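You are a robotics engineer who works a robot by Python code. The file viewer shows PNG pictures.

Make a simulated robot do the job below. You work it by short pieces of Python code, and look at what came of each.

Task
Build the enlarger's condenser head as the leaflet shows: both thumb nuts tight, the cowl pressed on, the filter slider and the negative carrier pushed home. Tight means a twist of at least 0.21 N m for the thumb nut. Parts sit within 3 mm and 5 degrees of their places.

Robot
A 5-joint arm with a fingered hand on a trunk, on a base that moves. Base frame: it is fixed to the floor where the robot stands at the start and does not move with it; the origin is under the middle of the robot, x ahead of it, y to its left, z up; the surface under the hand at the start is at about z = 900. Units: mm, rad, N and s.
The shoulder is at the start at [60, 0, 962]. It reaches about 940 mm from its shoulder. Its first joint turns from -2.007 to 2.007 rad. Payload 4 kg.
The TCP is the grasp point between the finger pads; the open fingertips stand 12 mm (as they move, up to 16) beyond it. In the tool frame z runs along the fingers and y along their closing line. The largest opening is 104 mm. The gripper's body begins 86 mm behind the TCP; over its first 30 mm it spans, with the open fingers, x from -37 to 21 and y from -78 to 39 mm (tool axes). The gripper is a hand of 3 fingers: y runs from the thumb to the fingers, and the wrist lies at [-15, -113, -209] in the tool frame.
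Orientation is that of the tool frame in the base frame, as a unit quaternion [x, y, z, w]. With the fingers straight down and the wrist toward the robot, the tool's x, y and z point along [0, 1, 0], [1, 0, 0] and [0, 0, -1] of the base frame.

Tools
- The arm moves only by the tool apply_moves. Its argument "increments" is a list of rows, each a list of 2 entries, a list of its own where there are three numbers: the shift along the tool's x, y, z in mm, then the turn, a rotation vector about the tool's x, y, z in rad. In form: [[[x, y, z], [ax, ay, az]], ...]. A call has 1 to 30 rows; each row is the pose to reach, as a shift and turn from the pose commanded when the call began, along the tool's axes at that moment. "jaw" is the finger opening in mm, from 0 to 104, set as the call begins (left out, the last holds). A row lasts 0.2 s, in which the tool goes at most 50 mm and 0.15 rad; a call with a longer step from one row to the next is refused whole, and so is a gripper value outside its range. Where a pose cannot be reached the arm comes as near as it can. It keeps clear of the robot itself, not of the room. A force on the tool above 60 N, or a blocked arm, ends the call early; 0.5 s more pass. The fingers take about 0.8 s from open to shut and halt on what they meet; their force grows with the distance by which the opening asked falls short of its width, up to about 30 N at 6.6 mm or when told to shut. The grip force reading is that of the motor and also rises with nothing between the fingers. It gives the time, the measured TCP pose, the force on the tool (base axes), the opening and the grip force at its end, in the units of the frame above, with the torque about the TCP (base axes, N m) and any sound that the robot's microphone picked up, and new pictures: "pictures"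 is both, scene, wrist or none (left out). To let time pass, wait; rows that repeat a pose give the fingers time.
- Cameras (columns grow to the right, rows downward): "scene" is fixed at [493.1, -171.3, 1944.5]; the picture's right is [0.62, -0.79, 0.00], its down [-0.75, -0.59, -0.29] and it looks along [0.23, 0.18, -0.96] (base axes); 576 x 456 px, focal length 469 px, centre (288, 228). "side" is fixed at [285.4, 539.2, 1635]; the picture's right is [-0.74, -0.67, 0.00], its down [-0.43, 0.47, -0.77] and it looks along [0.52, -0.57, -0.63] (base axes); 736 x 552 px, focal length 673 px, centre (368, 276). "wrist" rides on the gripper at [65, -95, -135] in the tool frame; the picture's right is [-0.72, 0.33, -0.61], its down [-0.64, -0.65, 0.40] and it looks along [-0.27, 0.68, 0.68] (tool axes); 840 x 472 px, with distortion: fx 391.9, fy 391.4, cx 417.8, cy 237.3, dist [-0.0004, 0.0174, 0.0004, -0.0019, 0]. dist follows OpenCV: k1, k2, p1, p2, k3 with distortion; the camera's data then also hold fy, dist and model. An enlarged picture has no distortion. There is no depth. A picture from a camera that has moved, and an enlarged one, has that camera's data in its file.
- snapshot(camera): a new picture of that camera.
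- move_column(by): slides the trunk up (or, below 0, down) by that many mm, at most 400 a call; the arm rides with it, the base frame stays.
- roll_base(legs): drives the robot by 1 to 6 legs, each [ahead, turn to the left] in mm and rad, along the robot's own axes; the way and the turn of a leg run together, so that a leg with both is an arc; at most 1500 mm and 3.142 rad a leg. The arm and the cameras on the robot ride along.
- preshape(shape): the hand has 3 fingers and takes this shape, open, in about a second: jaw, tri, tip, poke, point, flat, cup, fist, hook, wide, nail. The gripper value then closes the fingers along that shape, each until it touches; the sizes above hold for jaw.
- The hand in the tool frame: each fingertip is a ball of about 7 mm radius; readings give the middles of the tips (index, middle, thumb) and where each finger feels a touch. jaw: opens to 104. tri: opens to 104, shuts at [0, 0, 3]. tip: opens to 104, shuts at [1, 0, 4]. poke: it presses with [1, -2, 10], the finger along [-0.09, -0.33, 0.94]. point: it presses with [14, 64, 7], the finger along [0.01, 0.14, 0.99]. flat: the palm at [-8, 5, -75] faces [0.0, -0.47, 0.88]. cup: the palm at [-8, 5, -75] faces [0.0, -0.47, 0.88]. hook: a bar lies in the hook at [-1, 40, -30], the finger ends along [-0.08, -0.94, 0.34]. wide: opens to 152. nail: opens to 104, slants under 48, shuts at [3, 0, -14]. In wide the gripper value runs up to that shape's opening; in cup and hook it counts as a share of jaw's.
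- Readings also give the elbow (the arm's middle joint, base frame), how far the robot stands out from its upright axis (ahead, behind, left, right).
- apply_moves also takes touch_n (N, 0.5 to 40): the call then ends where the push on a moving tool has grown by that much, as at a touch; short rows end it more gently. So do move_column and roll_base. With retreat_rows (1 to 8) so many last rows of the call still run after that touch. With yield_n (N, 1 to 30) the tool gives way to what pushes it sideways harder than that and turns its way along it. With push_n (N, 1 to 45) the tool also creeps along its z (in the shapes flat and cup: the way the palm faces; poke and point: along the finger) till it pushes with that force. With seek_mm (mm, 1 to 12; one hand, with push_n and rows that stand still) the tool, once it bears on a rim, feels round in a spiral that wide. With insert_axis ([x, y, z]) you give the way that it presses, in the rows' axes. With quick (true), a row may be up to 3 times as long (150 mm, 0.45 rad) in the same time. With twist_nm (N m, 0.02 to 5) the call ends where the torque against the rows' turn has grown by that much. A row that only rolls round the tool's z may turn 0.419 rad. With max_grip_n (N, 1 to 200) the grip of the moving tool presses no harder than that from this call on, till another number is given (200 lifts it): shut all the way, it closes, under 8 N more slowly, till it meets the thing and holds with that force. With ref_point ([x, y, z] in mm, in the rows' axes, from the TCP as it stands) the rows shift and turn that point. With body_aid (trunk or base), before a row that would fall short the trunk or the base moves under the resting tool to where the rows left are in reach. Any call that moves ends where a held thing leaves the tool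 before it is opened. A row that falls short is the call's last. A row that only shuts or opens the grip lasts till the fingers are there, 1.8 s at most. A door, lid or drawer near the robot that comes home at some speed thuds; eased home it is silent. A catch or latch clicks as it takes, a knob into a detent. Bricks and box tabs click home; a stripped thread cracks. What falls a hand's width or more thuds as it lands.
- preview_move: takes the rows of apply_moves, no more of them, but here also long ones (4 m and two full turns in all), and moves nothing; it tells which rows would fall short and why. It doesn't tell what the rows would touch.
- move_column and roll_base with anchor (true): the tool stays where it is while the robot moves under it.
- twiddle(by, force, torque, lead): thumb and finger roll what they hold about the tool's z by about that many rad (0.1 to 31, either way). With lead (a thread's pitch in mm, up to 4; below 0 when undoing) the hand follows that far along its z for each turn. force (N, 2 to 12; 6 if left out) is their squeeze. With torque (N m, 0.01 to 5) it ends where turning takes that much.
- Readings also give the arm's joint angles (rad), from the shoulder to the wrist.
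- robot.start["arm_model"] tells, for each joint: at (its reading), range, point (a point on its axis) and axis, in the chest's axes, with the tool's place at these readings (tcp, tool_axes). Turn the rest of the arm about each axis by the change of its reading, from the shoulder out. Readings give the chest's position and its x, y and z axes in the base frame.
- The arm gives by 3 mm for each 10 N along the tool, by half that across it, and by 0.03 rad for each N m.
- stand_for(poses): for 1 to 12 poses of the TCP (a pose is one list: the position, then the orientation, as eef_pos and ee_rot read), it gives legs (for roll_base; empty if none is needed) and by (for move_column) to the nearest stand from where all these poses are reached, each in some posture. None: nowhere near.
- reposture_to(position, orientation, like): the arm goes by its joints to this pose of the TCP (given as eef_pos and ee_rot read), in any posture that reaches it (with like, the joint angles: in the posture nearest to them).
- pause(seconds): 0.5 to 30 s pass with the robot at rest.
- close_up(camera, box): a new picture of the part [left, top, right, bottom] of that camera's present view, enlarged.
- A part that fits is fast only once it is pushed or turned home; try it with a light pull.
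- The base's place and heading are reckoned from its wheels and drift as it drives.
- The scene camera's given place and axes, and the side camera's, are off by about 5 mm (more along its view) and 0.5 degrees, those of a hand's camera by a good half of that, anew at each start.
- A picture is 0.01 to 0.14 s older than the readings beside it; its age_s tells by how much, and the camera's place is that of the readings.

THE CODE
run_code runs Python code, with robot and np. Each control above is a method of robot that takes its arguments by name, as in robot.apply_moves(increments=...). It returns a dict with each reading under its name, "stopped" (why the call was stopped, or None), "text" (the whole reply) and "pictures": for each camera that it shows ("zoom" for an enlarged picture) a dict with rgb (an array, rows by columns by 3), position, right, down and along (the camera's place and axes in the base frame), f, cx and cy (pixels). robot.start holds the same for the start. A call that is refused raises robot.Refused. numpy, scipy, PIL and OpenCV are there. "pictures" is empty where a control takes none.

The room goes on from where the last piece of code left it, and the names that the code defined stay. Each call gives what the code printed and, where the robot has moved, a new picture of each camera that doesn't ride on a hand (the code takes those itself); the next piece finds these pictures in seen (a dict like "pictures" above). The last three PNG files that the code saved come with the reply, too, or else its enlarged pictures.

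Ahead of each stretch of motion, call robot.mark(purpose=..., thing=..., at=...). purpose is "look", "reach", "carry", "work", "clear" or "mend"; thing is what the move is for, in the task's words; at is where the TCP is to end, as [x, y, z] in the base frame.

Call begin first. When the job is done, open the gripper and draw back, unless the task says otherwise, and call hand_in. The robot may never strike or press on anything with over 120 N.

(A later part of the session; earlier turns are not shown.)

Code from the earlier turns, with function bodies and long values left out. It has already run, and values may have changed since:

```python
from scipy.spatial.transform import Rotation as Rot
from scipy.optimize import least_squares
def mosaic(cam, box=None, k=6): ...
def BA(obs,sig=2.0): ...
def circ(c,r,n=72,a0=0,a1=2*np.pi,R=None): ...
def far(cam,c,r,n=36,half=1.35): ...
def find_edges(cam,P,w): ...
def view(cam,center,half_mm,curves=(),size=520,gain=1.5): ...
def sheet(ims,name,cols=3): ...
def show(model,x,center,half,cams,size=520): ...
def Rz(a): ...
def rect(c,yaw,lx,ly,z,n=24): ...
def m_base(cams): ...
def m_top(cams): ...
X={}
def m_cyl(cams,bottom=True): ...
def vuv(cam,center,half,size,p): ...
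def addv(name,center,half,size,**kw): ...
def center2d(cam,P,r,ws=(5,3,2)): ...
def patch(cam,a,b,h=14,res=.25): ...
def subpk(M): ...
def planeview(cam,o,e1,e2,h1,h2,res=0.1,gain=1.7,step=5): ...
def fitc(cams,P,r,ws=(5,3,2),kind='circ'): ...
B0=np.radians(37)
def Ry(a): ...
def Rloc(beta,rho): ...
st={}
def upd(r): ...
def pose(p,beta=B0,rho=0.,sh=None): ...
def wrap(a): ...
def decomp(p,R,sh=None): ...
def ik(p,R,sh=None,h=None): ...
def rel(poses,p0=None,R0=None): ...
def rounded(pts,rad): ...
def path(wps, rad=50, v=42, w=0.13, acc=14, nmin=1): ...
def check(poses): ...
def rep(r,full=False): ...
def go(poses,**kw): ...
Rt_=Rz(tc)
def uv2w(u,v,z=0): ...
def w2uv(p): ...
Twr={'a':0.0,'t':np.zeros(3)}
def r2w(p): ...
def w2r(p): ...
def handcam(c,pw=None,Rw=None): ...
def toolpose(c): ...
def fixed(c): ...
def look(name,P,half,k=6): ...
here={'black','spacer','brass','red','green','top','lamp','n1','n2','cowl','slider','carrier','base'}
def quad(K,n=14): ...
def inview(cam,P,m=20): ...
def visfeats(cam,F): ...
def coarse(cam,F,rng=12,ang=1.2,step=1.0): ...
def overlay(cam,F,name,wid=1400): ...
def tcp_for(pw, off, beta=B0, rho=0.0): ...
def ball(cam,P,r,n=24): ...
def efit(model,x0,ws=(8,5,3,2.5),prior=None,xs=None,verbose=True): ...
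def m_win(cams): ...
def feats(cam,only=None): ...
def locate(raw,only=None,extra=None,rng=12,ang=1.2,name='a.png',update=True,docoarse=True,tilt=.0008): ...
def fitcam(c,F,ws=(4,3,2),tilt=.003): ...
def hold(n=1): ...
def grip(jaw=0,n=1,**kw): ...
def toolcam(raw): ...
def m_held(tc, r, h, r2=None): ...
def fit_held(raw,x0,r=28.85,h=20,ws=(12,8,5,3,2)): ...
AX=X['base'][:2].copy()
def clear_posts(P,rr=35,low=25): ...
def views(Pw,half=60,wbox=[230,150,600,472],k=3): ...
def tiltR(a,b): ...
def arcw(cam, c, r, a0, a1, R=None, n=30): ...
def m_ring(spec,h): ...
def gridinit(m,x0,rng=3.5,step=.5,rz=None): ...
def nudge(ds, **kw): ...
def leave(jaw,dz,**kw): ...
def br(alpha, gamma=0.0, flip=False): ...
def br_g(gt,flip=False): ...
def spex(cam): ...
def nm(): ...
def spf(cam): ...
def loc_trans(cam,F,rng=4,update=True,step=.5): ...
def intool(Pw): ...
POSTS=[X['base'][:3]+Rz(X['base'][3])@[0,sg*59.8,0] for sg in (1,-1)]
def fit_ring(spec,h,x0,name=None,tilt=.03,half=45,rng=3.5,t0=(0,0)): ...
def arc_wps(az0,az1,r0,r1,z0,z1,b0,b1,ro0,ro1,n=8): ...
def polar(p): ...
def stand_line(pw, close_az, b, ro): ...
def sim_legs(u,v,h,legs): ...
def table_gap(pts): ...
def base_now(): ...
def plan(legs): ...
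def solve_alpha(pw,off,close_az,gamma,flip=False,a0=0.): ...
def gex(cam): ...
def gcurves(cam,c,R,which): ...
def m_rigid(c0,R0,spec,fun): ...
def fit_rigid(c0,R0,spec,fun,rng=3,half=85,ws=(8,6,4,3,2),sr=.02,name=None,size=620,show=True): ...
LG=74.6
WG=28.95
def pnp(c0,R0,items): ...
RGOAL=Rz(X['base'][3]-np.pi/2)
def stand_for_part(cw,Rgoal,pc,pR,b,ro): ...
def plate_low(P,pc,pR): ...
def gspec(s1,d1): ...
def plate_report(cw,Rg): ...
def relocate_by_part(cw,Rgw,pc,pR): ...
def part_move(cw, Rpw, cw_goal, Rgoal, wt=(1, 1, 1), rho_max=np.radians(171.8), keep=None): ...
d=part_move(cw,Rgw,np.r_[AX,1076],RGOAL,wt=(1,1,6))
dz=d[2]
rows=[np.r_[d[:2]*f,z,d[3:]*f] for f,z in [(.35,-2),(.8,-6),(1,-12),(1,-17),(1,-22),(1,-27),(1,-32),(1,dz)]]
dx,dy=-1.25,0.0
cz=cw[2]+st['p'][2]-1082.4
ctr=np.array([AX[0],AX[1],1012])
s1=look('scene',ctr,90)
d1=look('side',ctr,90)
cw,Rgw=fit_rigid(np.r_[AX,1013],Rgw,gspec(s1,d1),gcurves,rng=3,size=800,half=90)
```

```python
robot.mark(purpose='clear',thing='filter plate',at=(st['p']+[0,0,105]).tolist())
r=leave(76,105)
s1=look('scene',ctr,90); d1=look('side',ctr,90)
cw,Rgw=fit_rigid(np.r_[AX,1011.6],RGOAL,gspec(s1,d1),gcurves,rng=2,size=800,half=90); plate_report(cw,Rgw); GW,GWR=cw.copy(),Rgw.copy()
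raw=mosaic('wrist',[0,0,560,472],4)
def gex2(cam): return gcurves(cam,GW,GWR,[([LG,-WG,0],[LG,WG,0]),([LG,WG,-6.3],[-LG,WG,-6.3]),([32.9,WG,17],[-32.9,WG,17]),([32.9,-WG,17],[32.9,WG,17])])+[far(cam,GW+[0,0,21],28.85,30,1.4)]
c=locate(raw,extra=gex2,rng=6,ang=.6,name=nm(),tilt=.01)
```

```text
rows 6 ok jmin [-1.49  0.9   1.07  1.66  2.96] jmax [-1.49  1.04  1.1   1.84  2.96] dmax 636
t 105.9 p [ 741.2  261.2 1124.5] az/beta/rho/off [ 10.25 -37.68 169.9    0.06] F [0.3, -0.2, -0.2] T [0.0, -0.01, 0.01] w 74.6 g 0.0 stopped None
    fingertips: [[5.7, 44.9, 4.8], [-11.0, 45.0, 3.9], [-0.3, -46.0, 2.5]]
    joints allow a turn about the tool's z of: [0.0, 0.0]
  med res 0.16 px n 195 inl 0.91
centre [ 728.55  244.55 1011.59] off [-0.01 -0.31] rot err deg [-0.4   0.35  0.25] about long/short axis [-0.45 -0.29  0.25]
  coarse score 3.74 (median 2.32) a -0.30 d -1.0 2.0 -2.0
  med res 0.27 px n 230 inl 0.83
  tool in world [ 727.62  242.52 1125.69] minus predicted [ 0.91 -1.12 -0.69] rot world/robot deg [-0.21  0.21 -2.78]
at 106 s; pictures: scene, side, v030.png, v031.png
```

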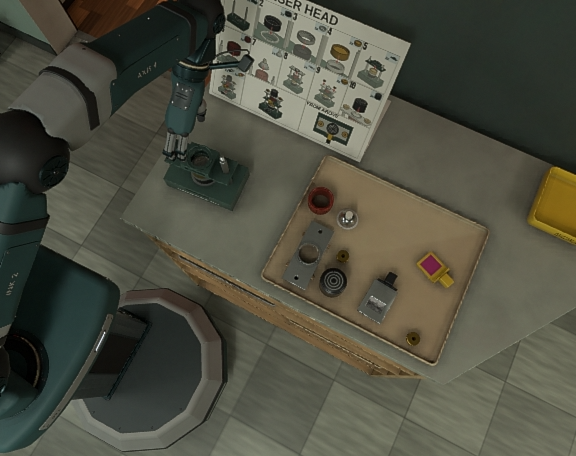

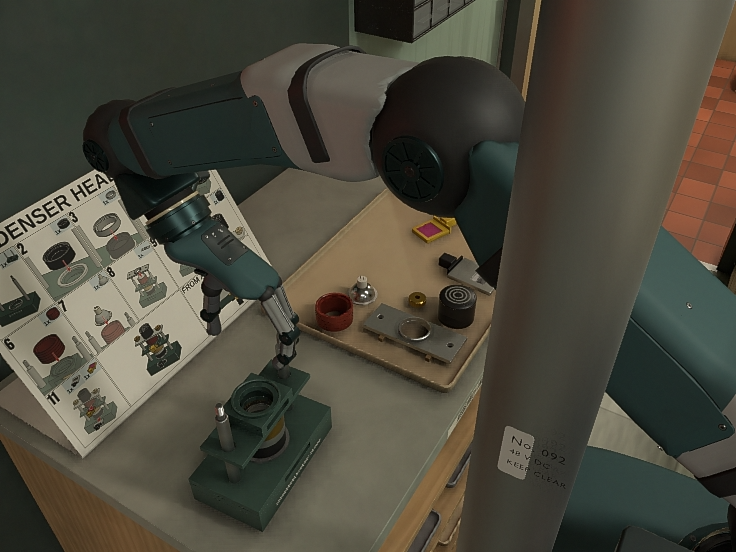

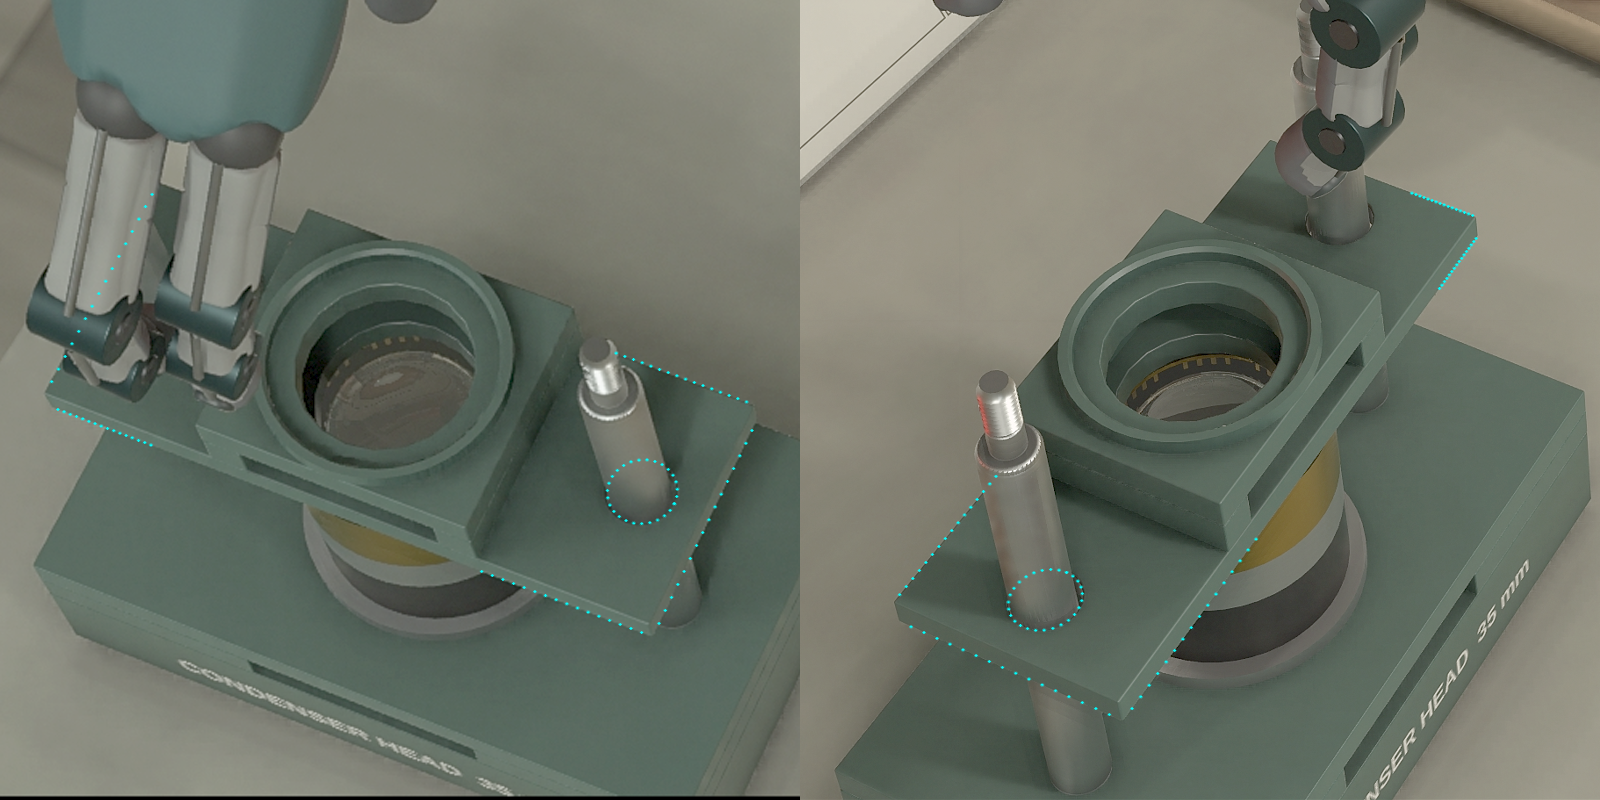

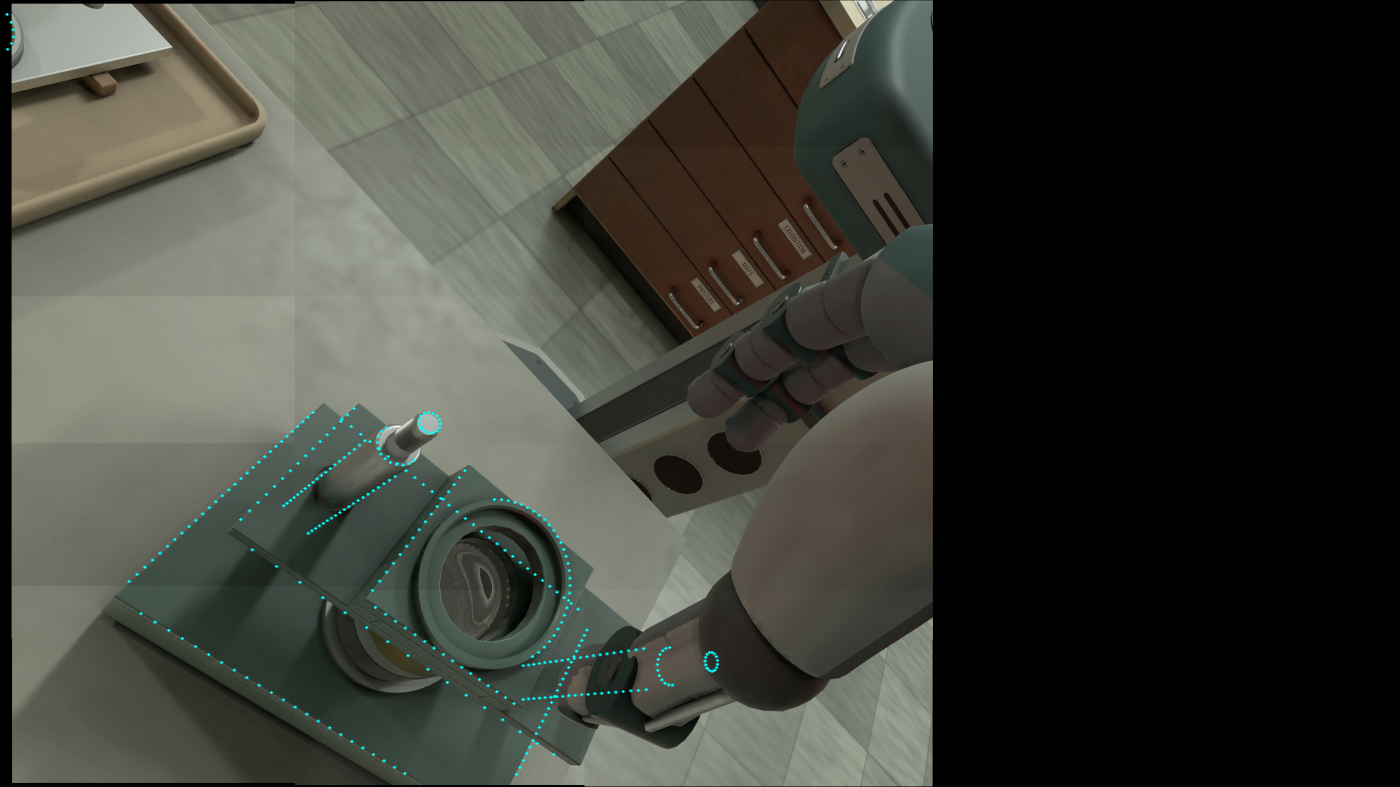

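```python
RD=X['red'][:3].copy(); gr=tcp_for(RD-[0,0,9],[-1.4,-1,4],B0,0)
robot.mark(purpose='reach',thing='red sleeve',at=gr.tolist())
_,b0,ro0,_=decomp(st['p'],st['R']); p=st['p'].copy(); wp=[]
for t in np.linspace(0,1,25)[1:]:
    ro=ro0*(1-t); bs=np.linspace(-.9,.9,181); b=bs[np.argmin([Rloc(b_,ro)[2,2] for b_ in bs])]
    s=1-(1-t)**1.5; z=p[2]+20*np.sin(np.pi*min(1,t*1.6))-(p[2]-gr[2]-62)*max(0,(t-.45)/.55)**1.4
    wp.append(np.r_[p[:2]+(gr-p)[:2]*s,z,b,ro])
wp[-1][3]=B0; wp.append(np.r_[gr+[0,0,36],B0,0])
P=path(wp,rad=15,v=45,w=.145,acc=20); assert check(P)
HANDPTS=np.array([[6,48,11],[-11,48,11],[0,-49,10],[24,60,-20],[-28,60,-20],[10,-60,-20],[-10,-60,-20],[21,39,-86],[-37,39,-86],[-37,-78,-100],[21,-78,-100],[62,-95,-115],[85,-95,-135],[62,-120,-135]],float)
def hand_gap(P):
    out=[]
    for p,R in P:
        K=np.array([r2w(p+R@h) for h in HANDPTS]); g=[]
        for c_ in POSTS: g.append(np.min(np.hypot(np.maximum(0,np.linalg.norm(K[:,:2]-c_[:2],axis=1)-7),np.maximum(0,K[:,2]-1083.3))))
        Ku=K@Rt_; g.append(np.min((968+(Ku[:,2]-910)*.56-Ku[:,0])*.87)); g.append(K[:,2].min()-911); out.append(g)
    return np.min(out,0)
print(hand_gap(P)); assert hand_gap(P).min()>15
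r=go(P,jaw=76)
raw=mosaic('wrist',[100,100,560,472],4); c=locate(raw,rng=6,ang=.3,name=nm(),extra=lambda c:[arcw(c,RD,26.75,-130,-15),arcw(c,RD-[0,0,4],21.9,-180,-100)])
```

```text
rows 23 ok jmin [-1.47  0.63  1.07  0.04  0.  ] jmax [-1.05  0.89  1.63  1.82  2.89] dmax 636
[ 78.44  46.2  105.71  53.41]
t 111.0 p [870.5  27.  970.1] az/beta/rho/off [-14.66  36.73   0.36  -0.01] F [0.3, 1.1, -0.1] T [-0.02, 0.0, 0.0] w 74.6 g 0.0 stopped None
    fingertips: [[5.7, 44.9, 4.8], [-11.0, 45.0, 3.9], [-0.3, -46.0, 2.5]]
    joints allow a turn about the tool's z of: [0.0, 0.0]
  coarse score 3.21 (median 2.23) a 0.30 d 0.0 -2.0 -2.0
  med res 0.18 px n 128 inl 0.94
  tool in world [844.51   4.59 974.1 ] minus predicted [-0.9   2.26  2.8 ] rot world/robot deg [ 0.03 -0.   -2.99]
at 111 s; pictures: scene, side, v032.png
```

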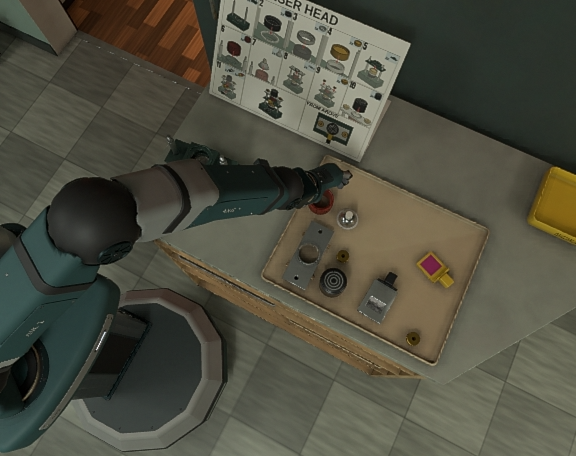

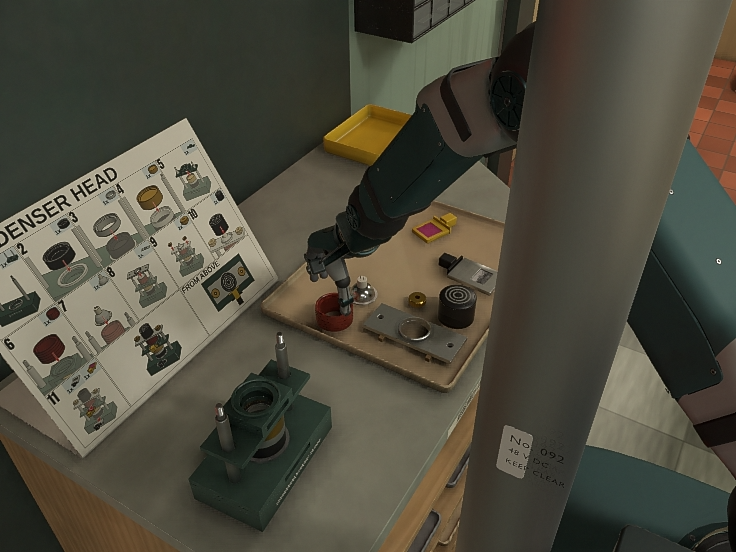

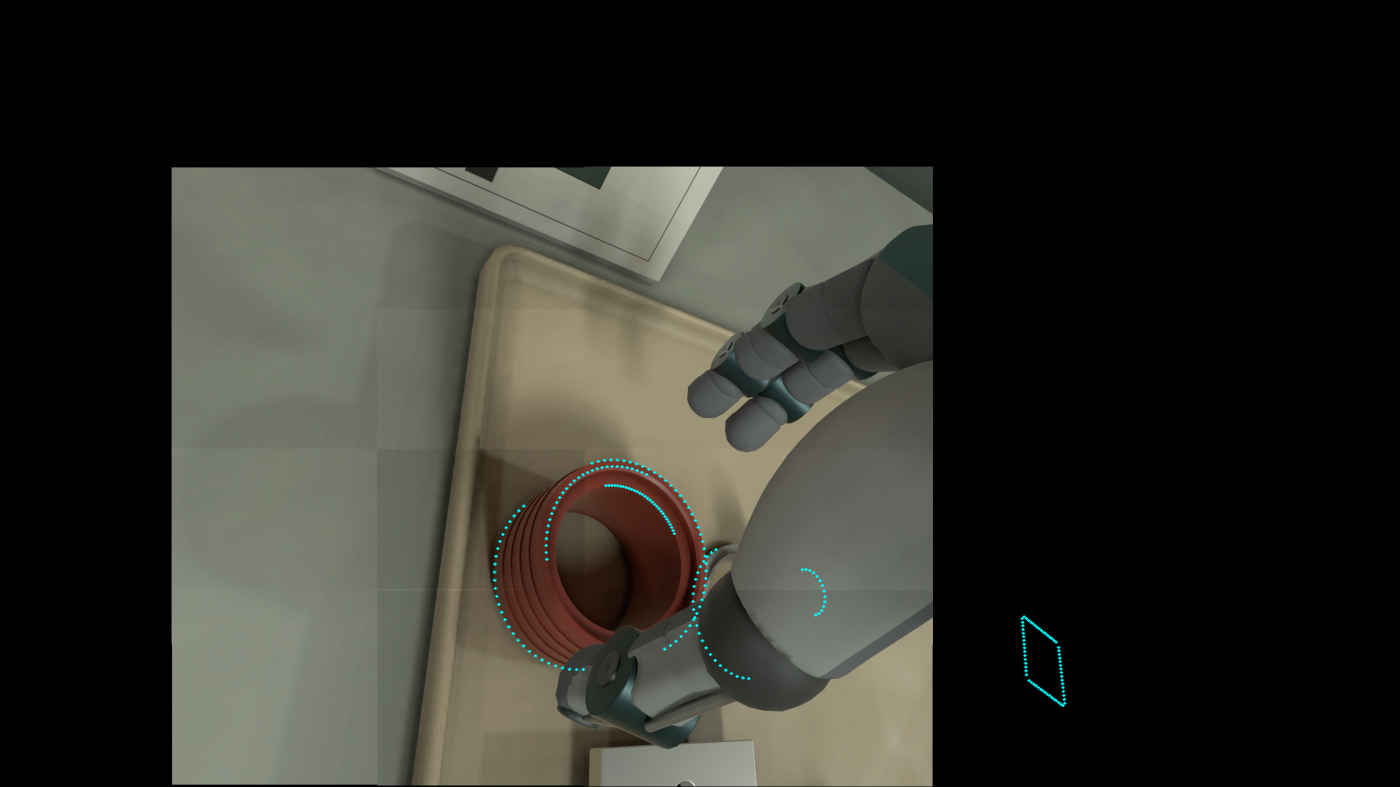

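```python
gr=tcp_for(RD-[0,0,10],[-1.2,-1,4],B0,0)
r=go(path([np.r_[gr+[0,0,18],B0,0],np.r_[gr,B0,0]],rad=12,v=14,acc=7),touch_n=4); assert not r['stopped']
r=grip(0,max_grip_n=14); assert 46<st['gripper_width']<56
here.discard('red'); off=np.array([-1,-.5,-6.]); _,b,ro,_=decomp(st['p'],st['R'])
g=tcp_for([AX[0],AX[1],1062.6+4+8],off,b,ro)
robot.mark(purpose='carry',thing='red sleeve',at=(g-[0,0,12]).tolist())
p=st['p']; top=1140
P=path([p+[-3,5,70],np.r_[g[:2]+(p-g)[:2]*.5,top],np.r_[g[:2],top],np.r_[g,b,ro]],rad=[45,70,40]); assert check(P); assert clear_posts(P,32,29)>8
r=go(P)
ctr=[AX[0],AX[1],1056]
s1=look('scene',ctr,52); d1=look('side',ctr,52); raw=mosaic('wrist',[150,100,520,472],3); c=handcam(raw)
sheet([view(cc,ctr,50,[circ(GW+[0,0,21],28.85),circ([AX[0],AX[1],1074.6],28.85)],620,2) for cc in (s1,d1,c)],nm())
```

```text
t 112.9 p [871.7  22.1 935. ] az/beta/rho/off [-15.07  37.16  -0.16   0.14] F [0.2, 0.2, 0.0] T [-0.01, 0.02, -0.01] w 74.6 g 0.1 stopped None
    fingertips: [[5.7, 44.9, 4.8], [-11.0, 45.0, 3.9], [-0.3, -46.0, 2.5]]
    joints allow a turn about the tool's z of: [0.0, 0.0]
t 114.2 p [872.2  22.1 935. ] az/beta/rho/off [-15.05  37.16  -0.14   0.13] F [0.4, -0.6, 0.4] T [0.03, 0.02, -0.03] w 53.8 g 10.7 stopped None
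    mean force: [-0.03, 0.15, -0.06]
    fingertips: [[6.1, 32.5, 3.6], [-11.0, 29.4, 4.4], [0.5, -39.3, 3.4]]
    touch: [-, [-9.8, 25.4, 3.8], [-0.4, -31.5, 3.3]]
    joints allow a turn about the tool's z of: [0.0, 0.0]
rows 13 ok jmin [-1.45  0.28  1.54 -0.05 -0.  ] jmax [-1.05  0.95  2.13  0.19 -0.  ] dmax 551
post clearance 17
t 117.3 p [ 741.6  260.6 1066.5] az/beta/rho/off [ 7.63 36.98 -0.51 -0.02] F [-0.4, -0.3, -1.0] T [0.0, 0.02, 0.0] w 48.9 g 14.2 stopped None
    fingertips: [[6.7, 30.9, 3.9], [-11.6, 29.7, 4.2], [-0.4, -34.9, 2.9]]
    touch: [[5.7, 27.1, 4.4], [-8.7, 26.4, 3.7], [-0.4, -30.4, 2.6]]
    joints allow a turn about the tool's z of: [0.0, 0.0]
at 117 s; pictures: scene, side, v033.png
```

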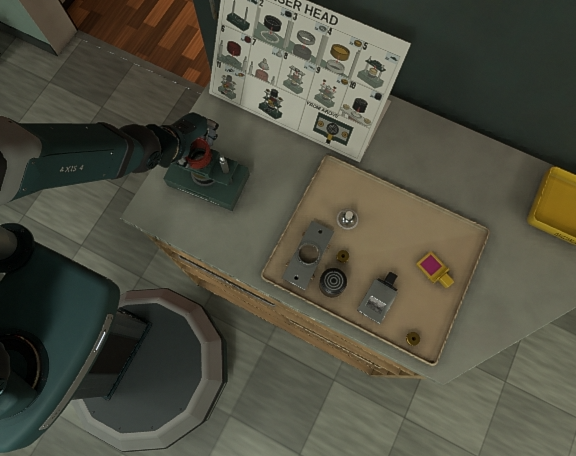

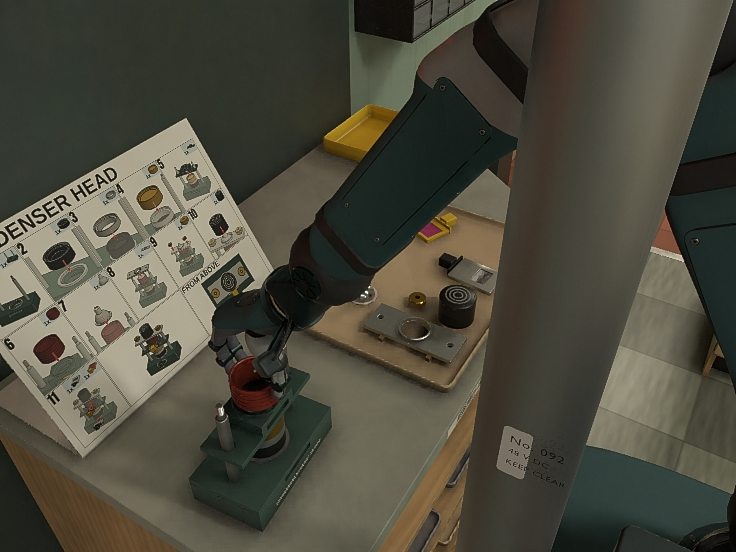

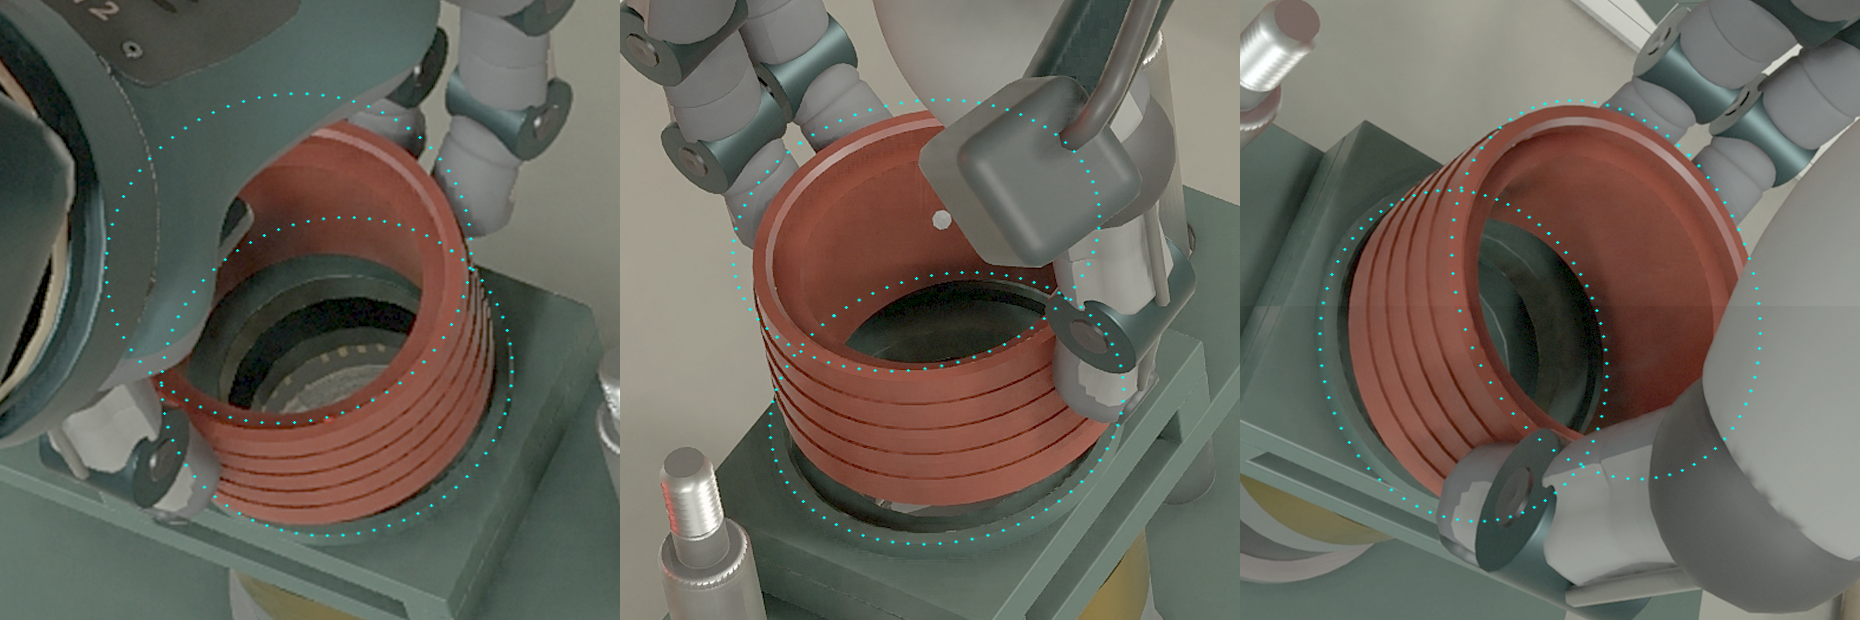

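```python
spec=[(d1,28.85,0,-165,25),(d1,26.75,0,-165,25),(d1,28.85,'b',-65,25),(s1,28.85,0,-25,160),(s1,26.75,0,-25,160),(s1,28.85,'b',-20,70)]
x=fit_ring(spec,29.9,[AX[0]-2,AX[1]-1,1072],rng=4)
```

```text
med res 0.14 px n 255 inl 0.93
ring top [ 725.32  243.79 1074.  ] off axis [-3.23 -1.07] tilt [-0.71  0.29] in tool [-0.6  -2.74 -3.5 ]
at 117 s; pictures: v034.png
```

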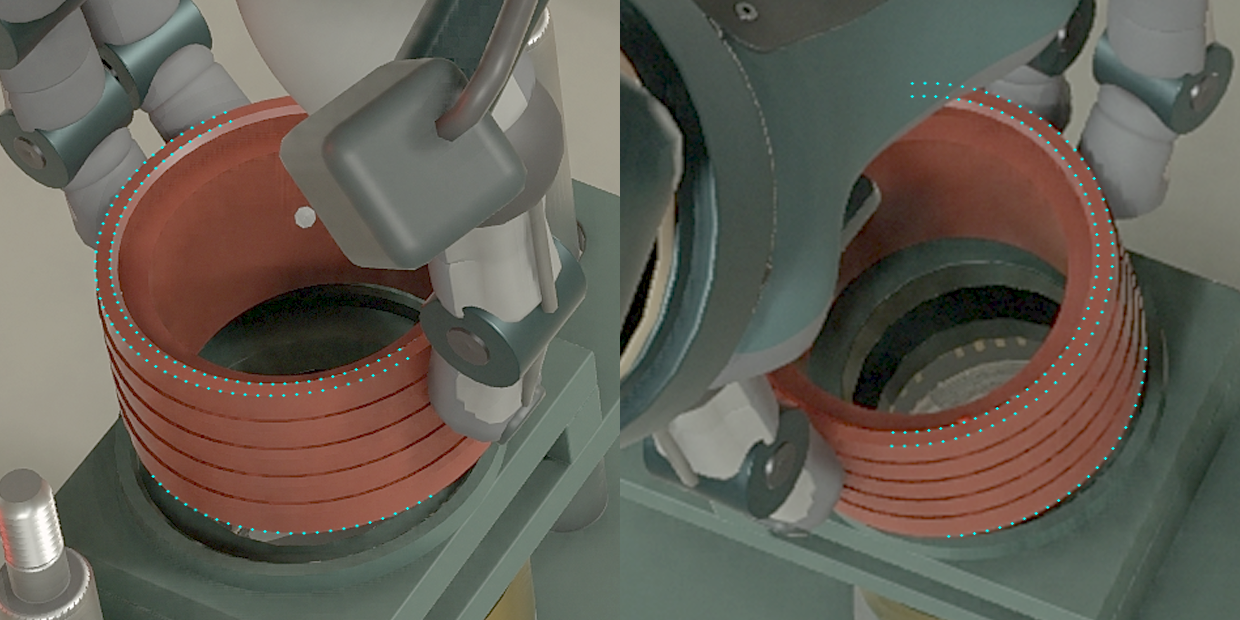

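```python
dx,dy=3.4,1.3
r=nudge([[dx*.7,dy*.7,-1.5],[dx,dy,-4],[dx,dy,-6.5],[dx,dy,-8.5],[dx,dy,-10.2],[dx,dy,-11.6]],touch_n=8)
ctr=[AX[0],AX[1],1048]
s1=look('scene',ctr,48); d1=look('side',ctr,48)
spec=[(d1,28.85,0,-165,25),(d1,26.75,0,-165,25),(d1,28.85,'b',-65,25),(s1,28.85,0,-25,150),(s1,26.75,0,-25,150),(s1,28.85,'b',-20,70)]
x=fit_ring(spec,29.9,[AX[0],AX[1],1062.8],rng=2.5)
```

```text
t 118.8 p [ 745.1  263.1 1054.7] az/beta/rho/off [ 7.77 37.24 -0.33  0.13] F [-0.1, -1.3, 2.2] T [-0.02, -0.01, 0.02] w 49.0 g 13.7 stopped None
    fingertips: [[6.0, 29.9, 4.0], [-9.8, 30.3, 4.0], [-0.2, -36.2, 3.6]]
    touch: [[4.7, 25.7, 3.9], [-8.7, 26.1, 4.3], [-0.2, -30.6, 3.0]]
    joints allow a turn about the tool's z of: [0.0, 0.0]
  med res 0.14 px n 253 inl 0.94
ring top [ 728.38  245.81 1062.94] off axis [-0.17  0.95] tilt [-0.2  -0.02] in tool [-0.82 -3.3  -4.26]
at 119 s; pictures: scene, side, v035.png
```

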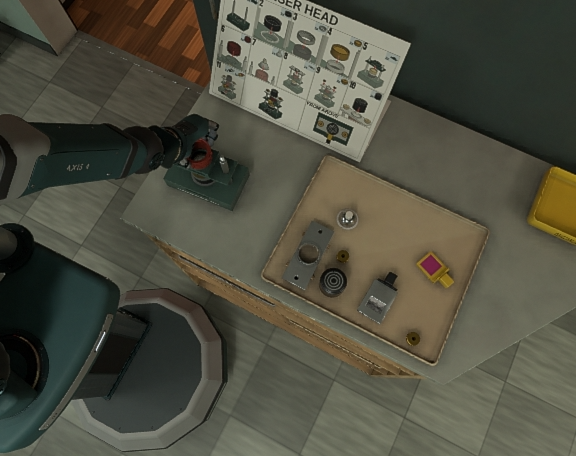

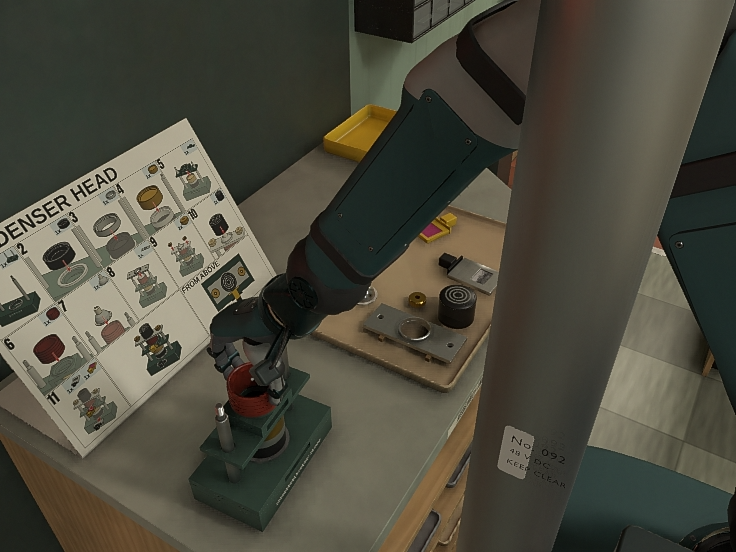

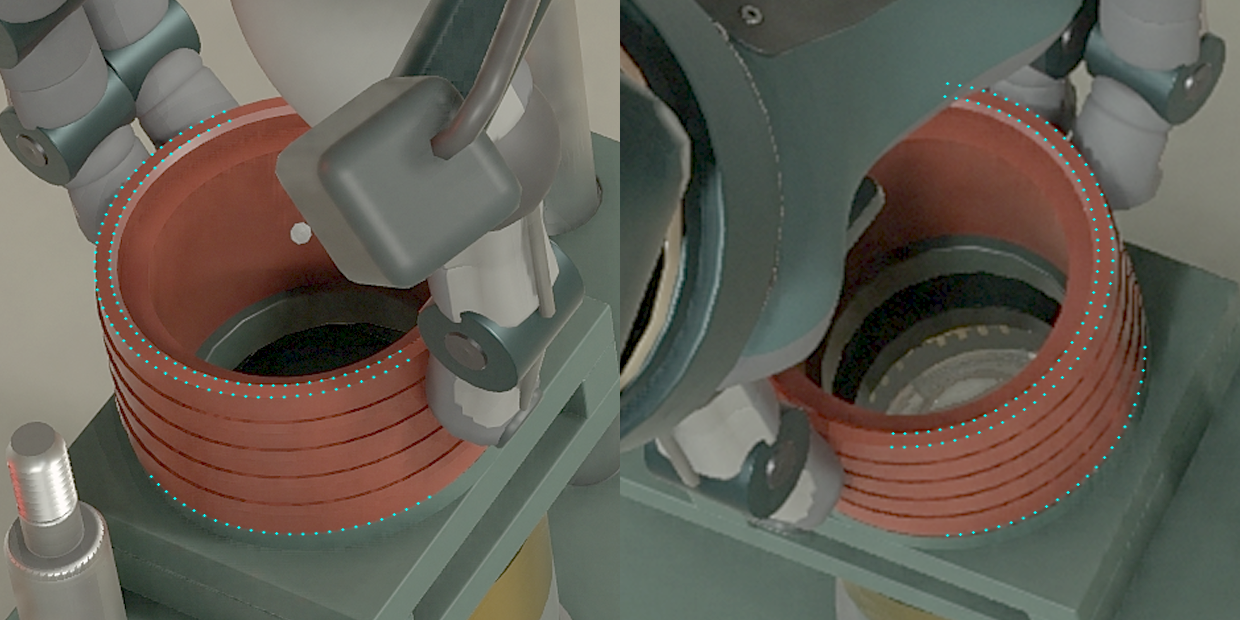

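```python
robot.mark(purpose='clear',thing='red sleeve',at=(st['p']+[0,0,55]).tolist())
r=leave(72,55)
NK=X['neck'][:3].copy(); gl=tcp_for(NK-[0,0,5.8],[-2.0,-1,3.8],B0,0)
robot.mark(purpose='reach',thing='lamp',at=gl.tolist())
p=st['p']
P=path([np.r_[p[:2]+(gl-p)[:2]*.4,p[2]+2,B0,0],gl+[-5,12,70],gl+[0,0,30]],rad=[70,35]); assert check(P); print(hand_gap(P)); assert clear_posts(P,25,13)>8
r=go(P,jaw=38)
def lampf(c): return [circ(NK,7.6,30),arcw(c,X['lampfl'][:3],24.96,-80,-5),arcw(c,X['lampfl'][:3]+[0,0,2.6],24.9,-150,-70)]
raw=mosaic('wrist',[100,100,560,472],5); c=locate(raw,rng=6,ang=.3,name=nm(),extra=lambda c:lampf(c)[:1])
pw,Rw=toolpose(c); tips=[pw+Rw@np.array(t) for t in st['fingertips']]
d1=look('side',pw-[0,0,20],50); s1=look('scene',pw-[0,0,20],50)
sheet([view(cc,pw-[0,0,20],48,[ball(cc,t,6.3) for t in tips]+lampf(cc),620) for cc in (d1,s1,c)],nm(),3)
ctr=[AX[0],AX[1],1048]; s1=look('scene',ctr,48); d1=look('side',ctr,48)
spec=[(d1,28.85,0,-180,180),(d1,26.75,0,-180,180),(d1,28.85,'b',-65,65),(s1,28.85,0,-180,180),(s1,26.75,0,-180,180),(s1,28.85,'b',-60,70)]
x=fit_ring(spec,29.9,[AX[0],AX[1],1062.8],rng=2.5); RDT=x[:3].copy()
```

```text
rows 4 ok jmin [-1.45  0.32  2.1  -0.07 -0.01] jmax [-1.45  0.45  2.12  0.07 -0.01] dmax 411
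t 120.8 p [ 744.4  262.9 1110. ] az/beta/rho/off [ 7.77 37.15 -0.44  0.12] F [-1.3, 0.4, 0.2] T [-0.04, -0.02, 0.01] w 72.8 g 0.0 stopped None
    fingertips: [[5.4, 42.9, 3.8], [-11.7, 43.2, 4.3], [0.6, -45.3, 3.2]]
    joints allow a turn about the tool's z of: [0.0, 0.0]
rows 12 ok jmin [-1.42  0.33  1.4   0.08 -0.01] jmax [-0.95  0.97  2.09  0.14  0.  ] dmax 579
[ 71.68  36.49 111.03  52.58]
post clearance 17
t 123.6 p [884.3 -50.1 967. ] az/beta/rho/off [-20.57  36.65   0.1    0.05] F [0.2, -0.3, -0.3] T [-0.01, 0.04, -0.01] w 35.0 g 0.0 stopped None
    fingertips: [[6.1, 26.5, 3.7], [-11.1, 26.2, 3.9], [0.1, -26.8, 2.8]]
    joints allow a turn about the tool's z of: [0.0, 0.0]
  coarse score 3.95 (median 2.22) a 0.30 d 1.0 -1.0 -2.0
  med res 0.39 px n 57 inl 0.81
  tool in world [853.86 -73.06 971.89] minus predicted [-0.41  0.06  0.9 ] rot world/robot deg [-0.  -0.  -3.3]
  med res 0.13 px n 480 inl 0.94
ring top [ 728.38  245.63 1063.05] off axis [-0.17  0.76] tilt [-0.15 -0.02] in tool [ 240.63 -244.44  -89.25]
at 124 s; pictures: scene, side, v036.png, v037.png, v038.png
```

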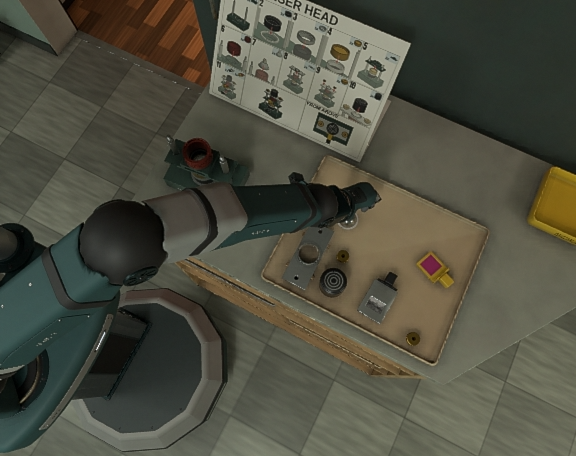

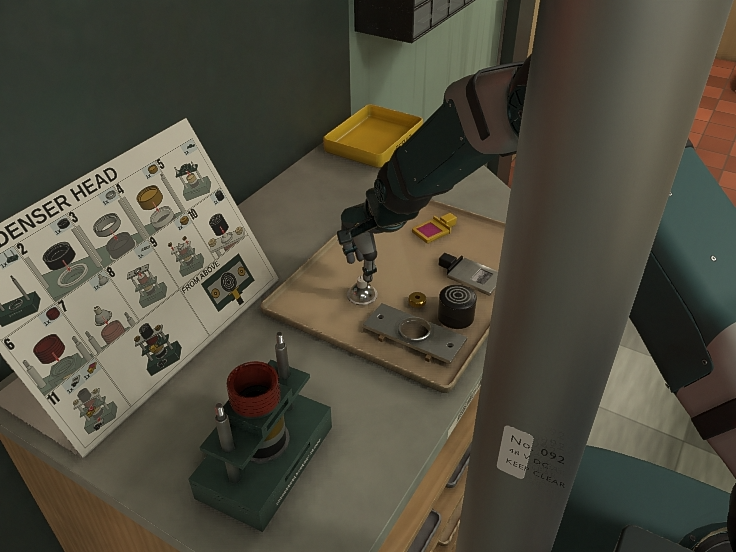

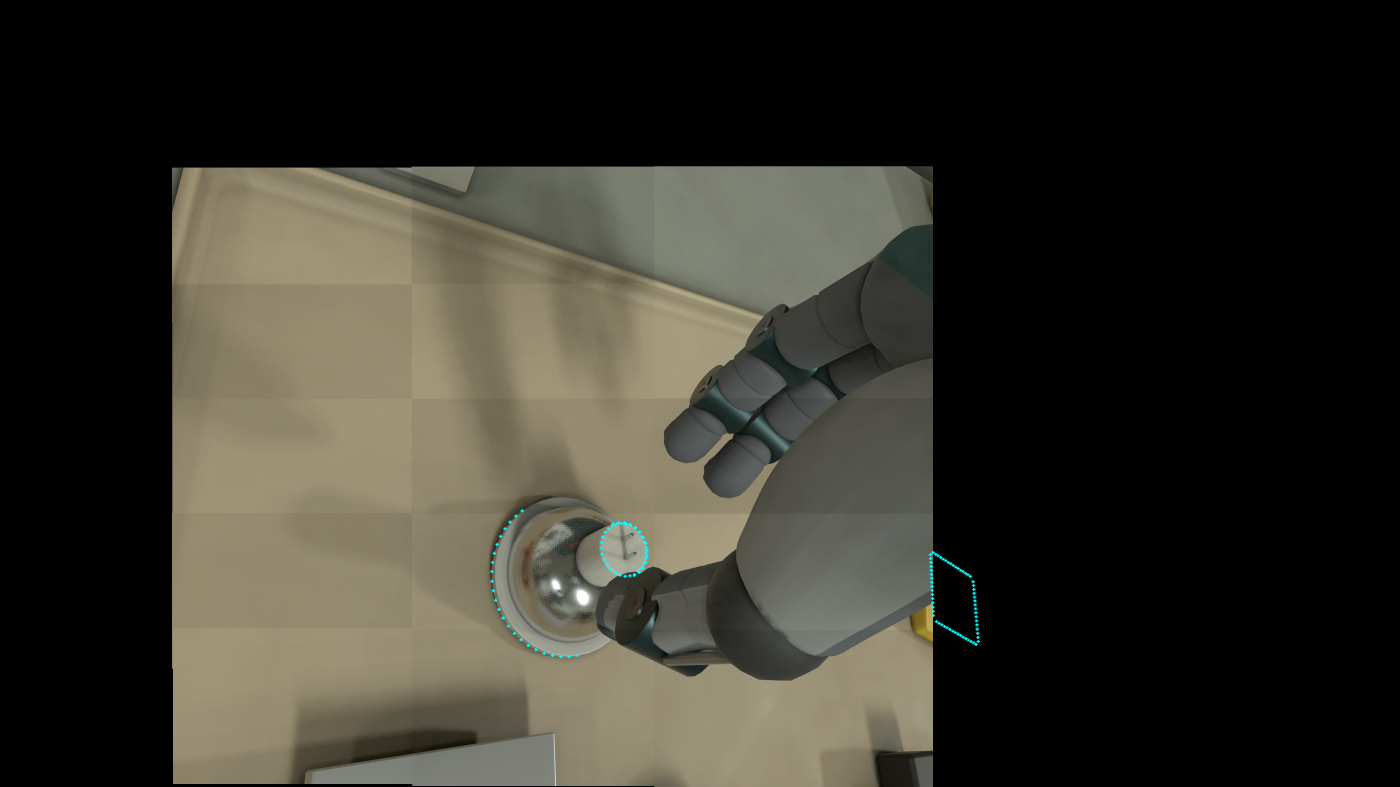

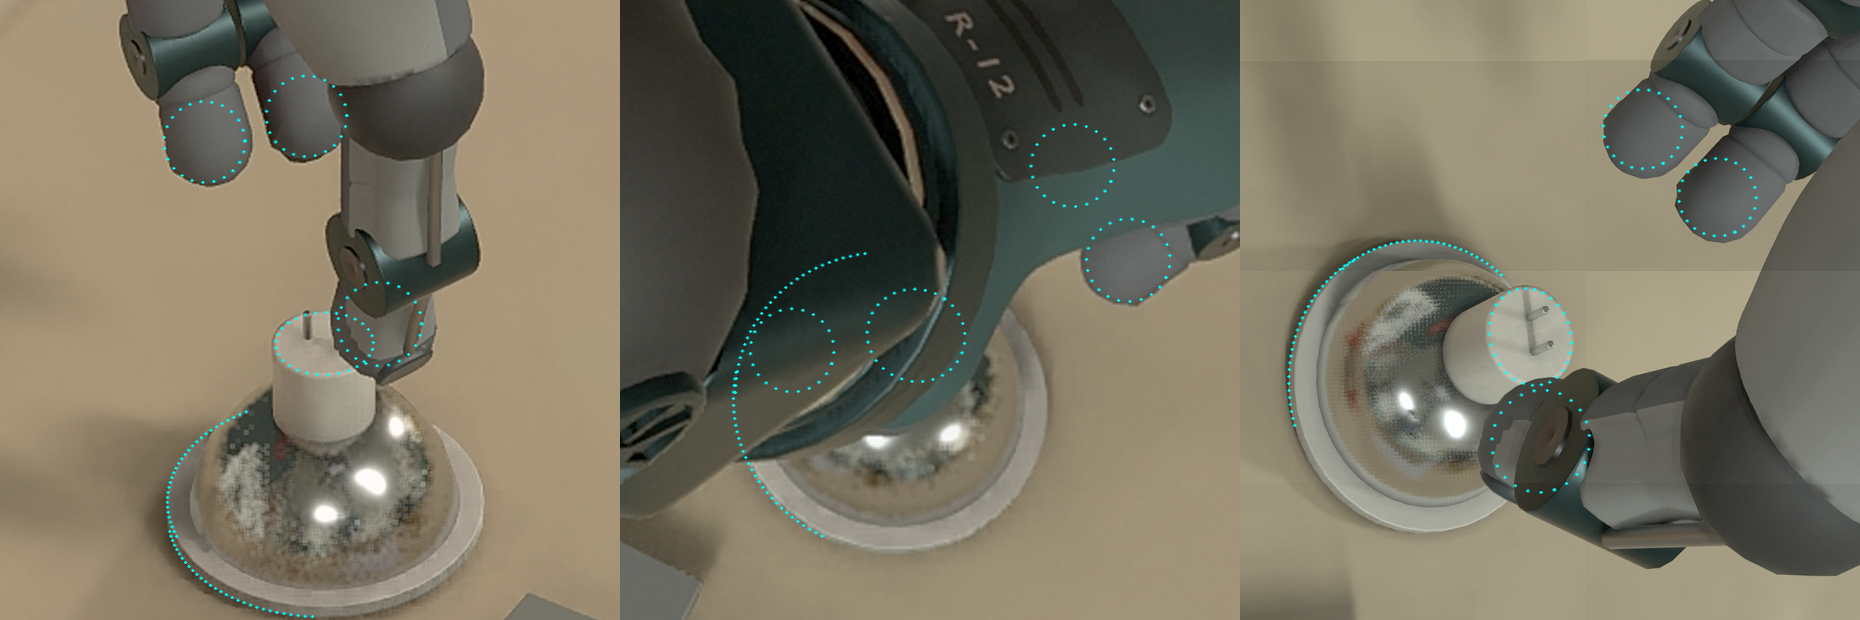

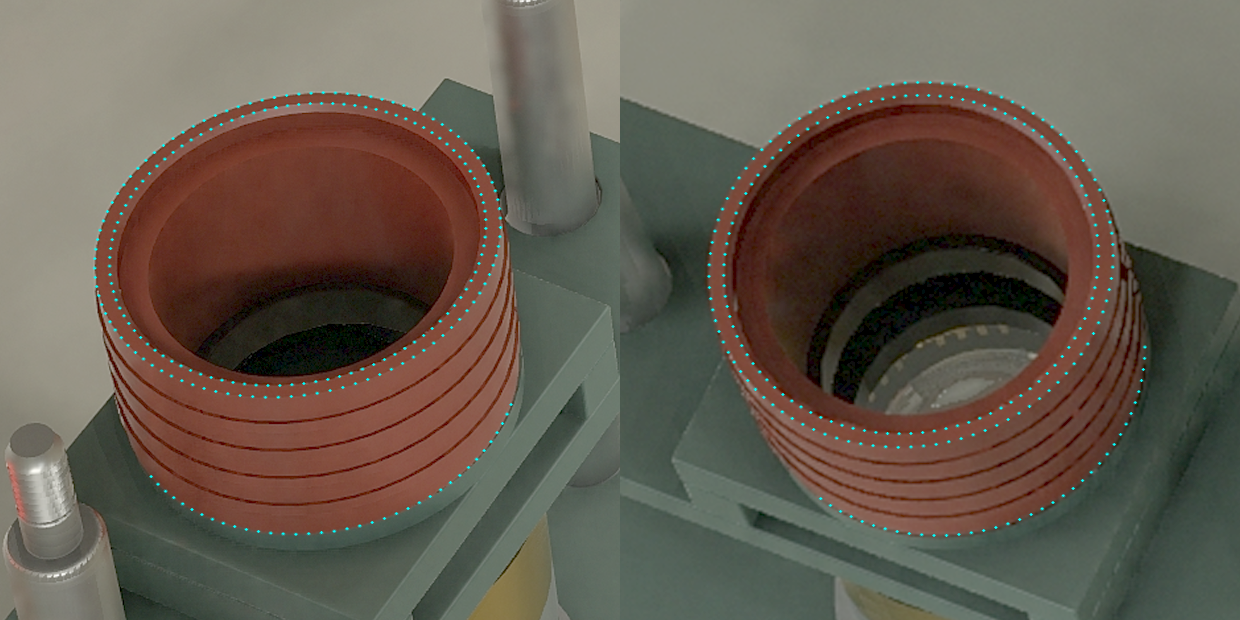

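```python
gl=tcp_for(NK-[0,0,5.5],[-2.0,.5,3.5],B0,0)
r=go(path([np.r_[gl+[0,0,14],B0,0],np.r_[gl,B0,0]],rad=10,v=11,acc=6),touch_n=3); assert not r['stopped']
r=grip(0,n=2,max_grip_n=8)
d1=look('side',NK-[0,0,12],42); s1=look('scene',NK-[0,0,12],42); raw=mosaic('wrist',[300,230,500,440],5); c=handcam(raw)
sheet([view(cc,NK-[0,0,12],40,lampf(cc),620) for cc in (d1,s1,c)],nm(),3)
```

```text
t 125.1 p [880.8 -47.2 941.1] az/beta/rho/off [-20.44  37.16   0.03   0.01] F [0.1, -0.7, -1.3] T [0.0, -0.01, 0.01] w 35.0 g 0.0 stopped None
    fingertips: [[6.1, 26.5, 3.7], [-11.1, 26.2, 3.9], [0.1, -26.8, 2.8]]
    joints allow a turn about the tool's z of: [0.0, 0.0]
t 126.8 p [880.7 -47.1 941.4] az/beta/rho/off [-20.43  37.16   0.04   0.  ] F [0.0, 0.6, 0.2] T [-0.01, -0.01, -0.01] w 3.6 g 5.9 stopped None
    mean force: [0.16, -0.06, 0.37]
    fingertips: [[6.2, 7.3, 5.3], [-11.3, 9.9, 4.2], [-0.1, -14.1, 3.0]]
    touch: [[2.0, 3.5, 5.1], [-8.0, 4.8, 4.5], [-0.9, -8.1, 4.0]]
    joints allow a turn about the tool's z of: [0.0, 0.0]
at 127 s; pictures: scene, side, v039.png
```

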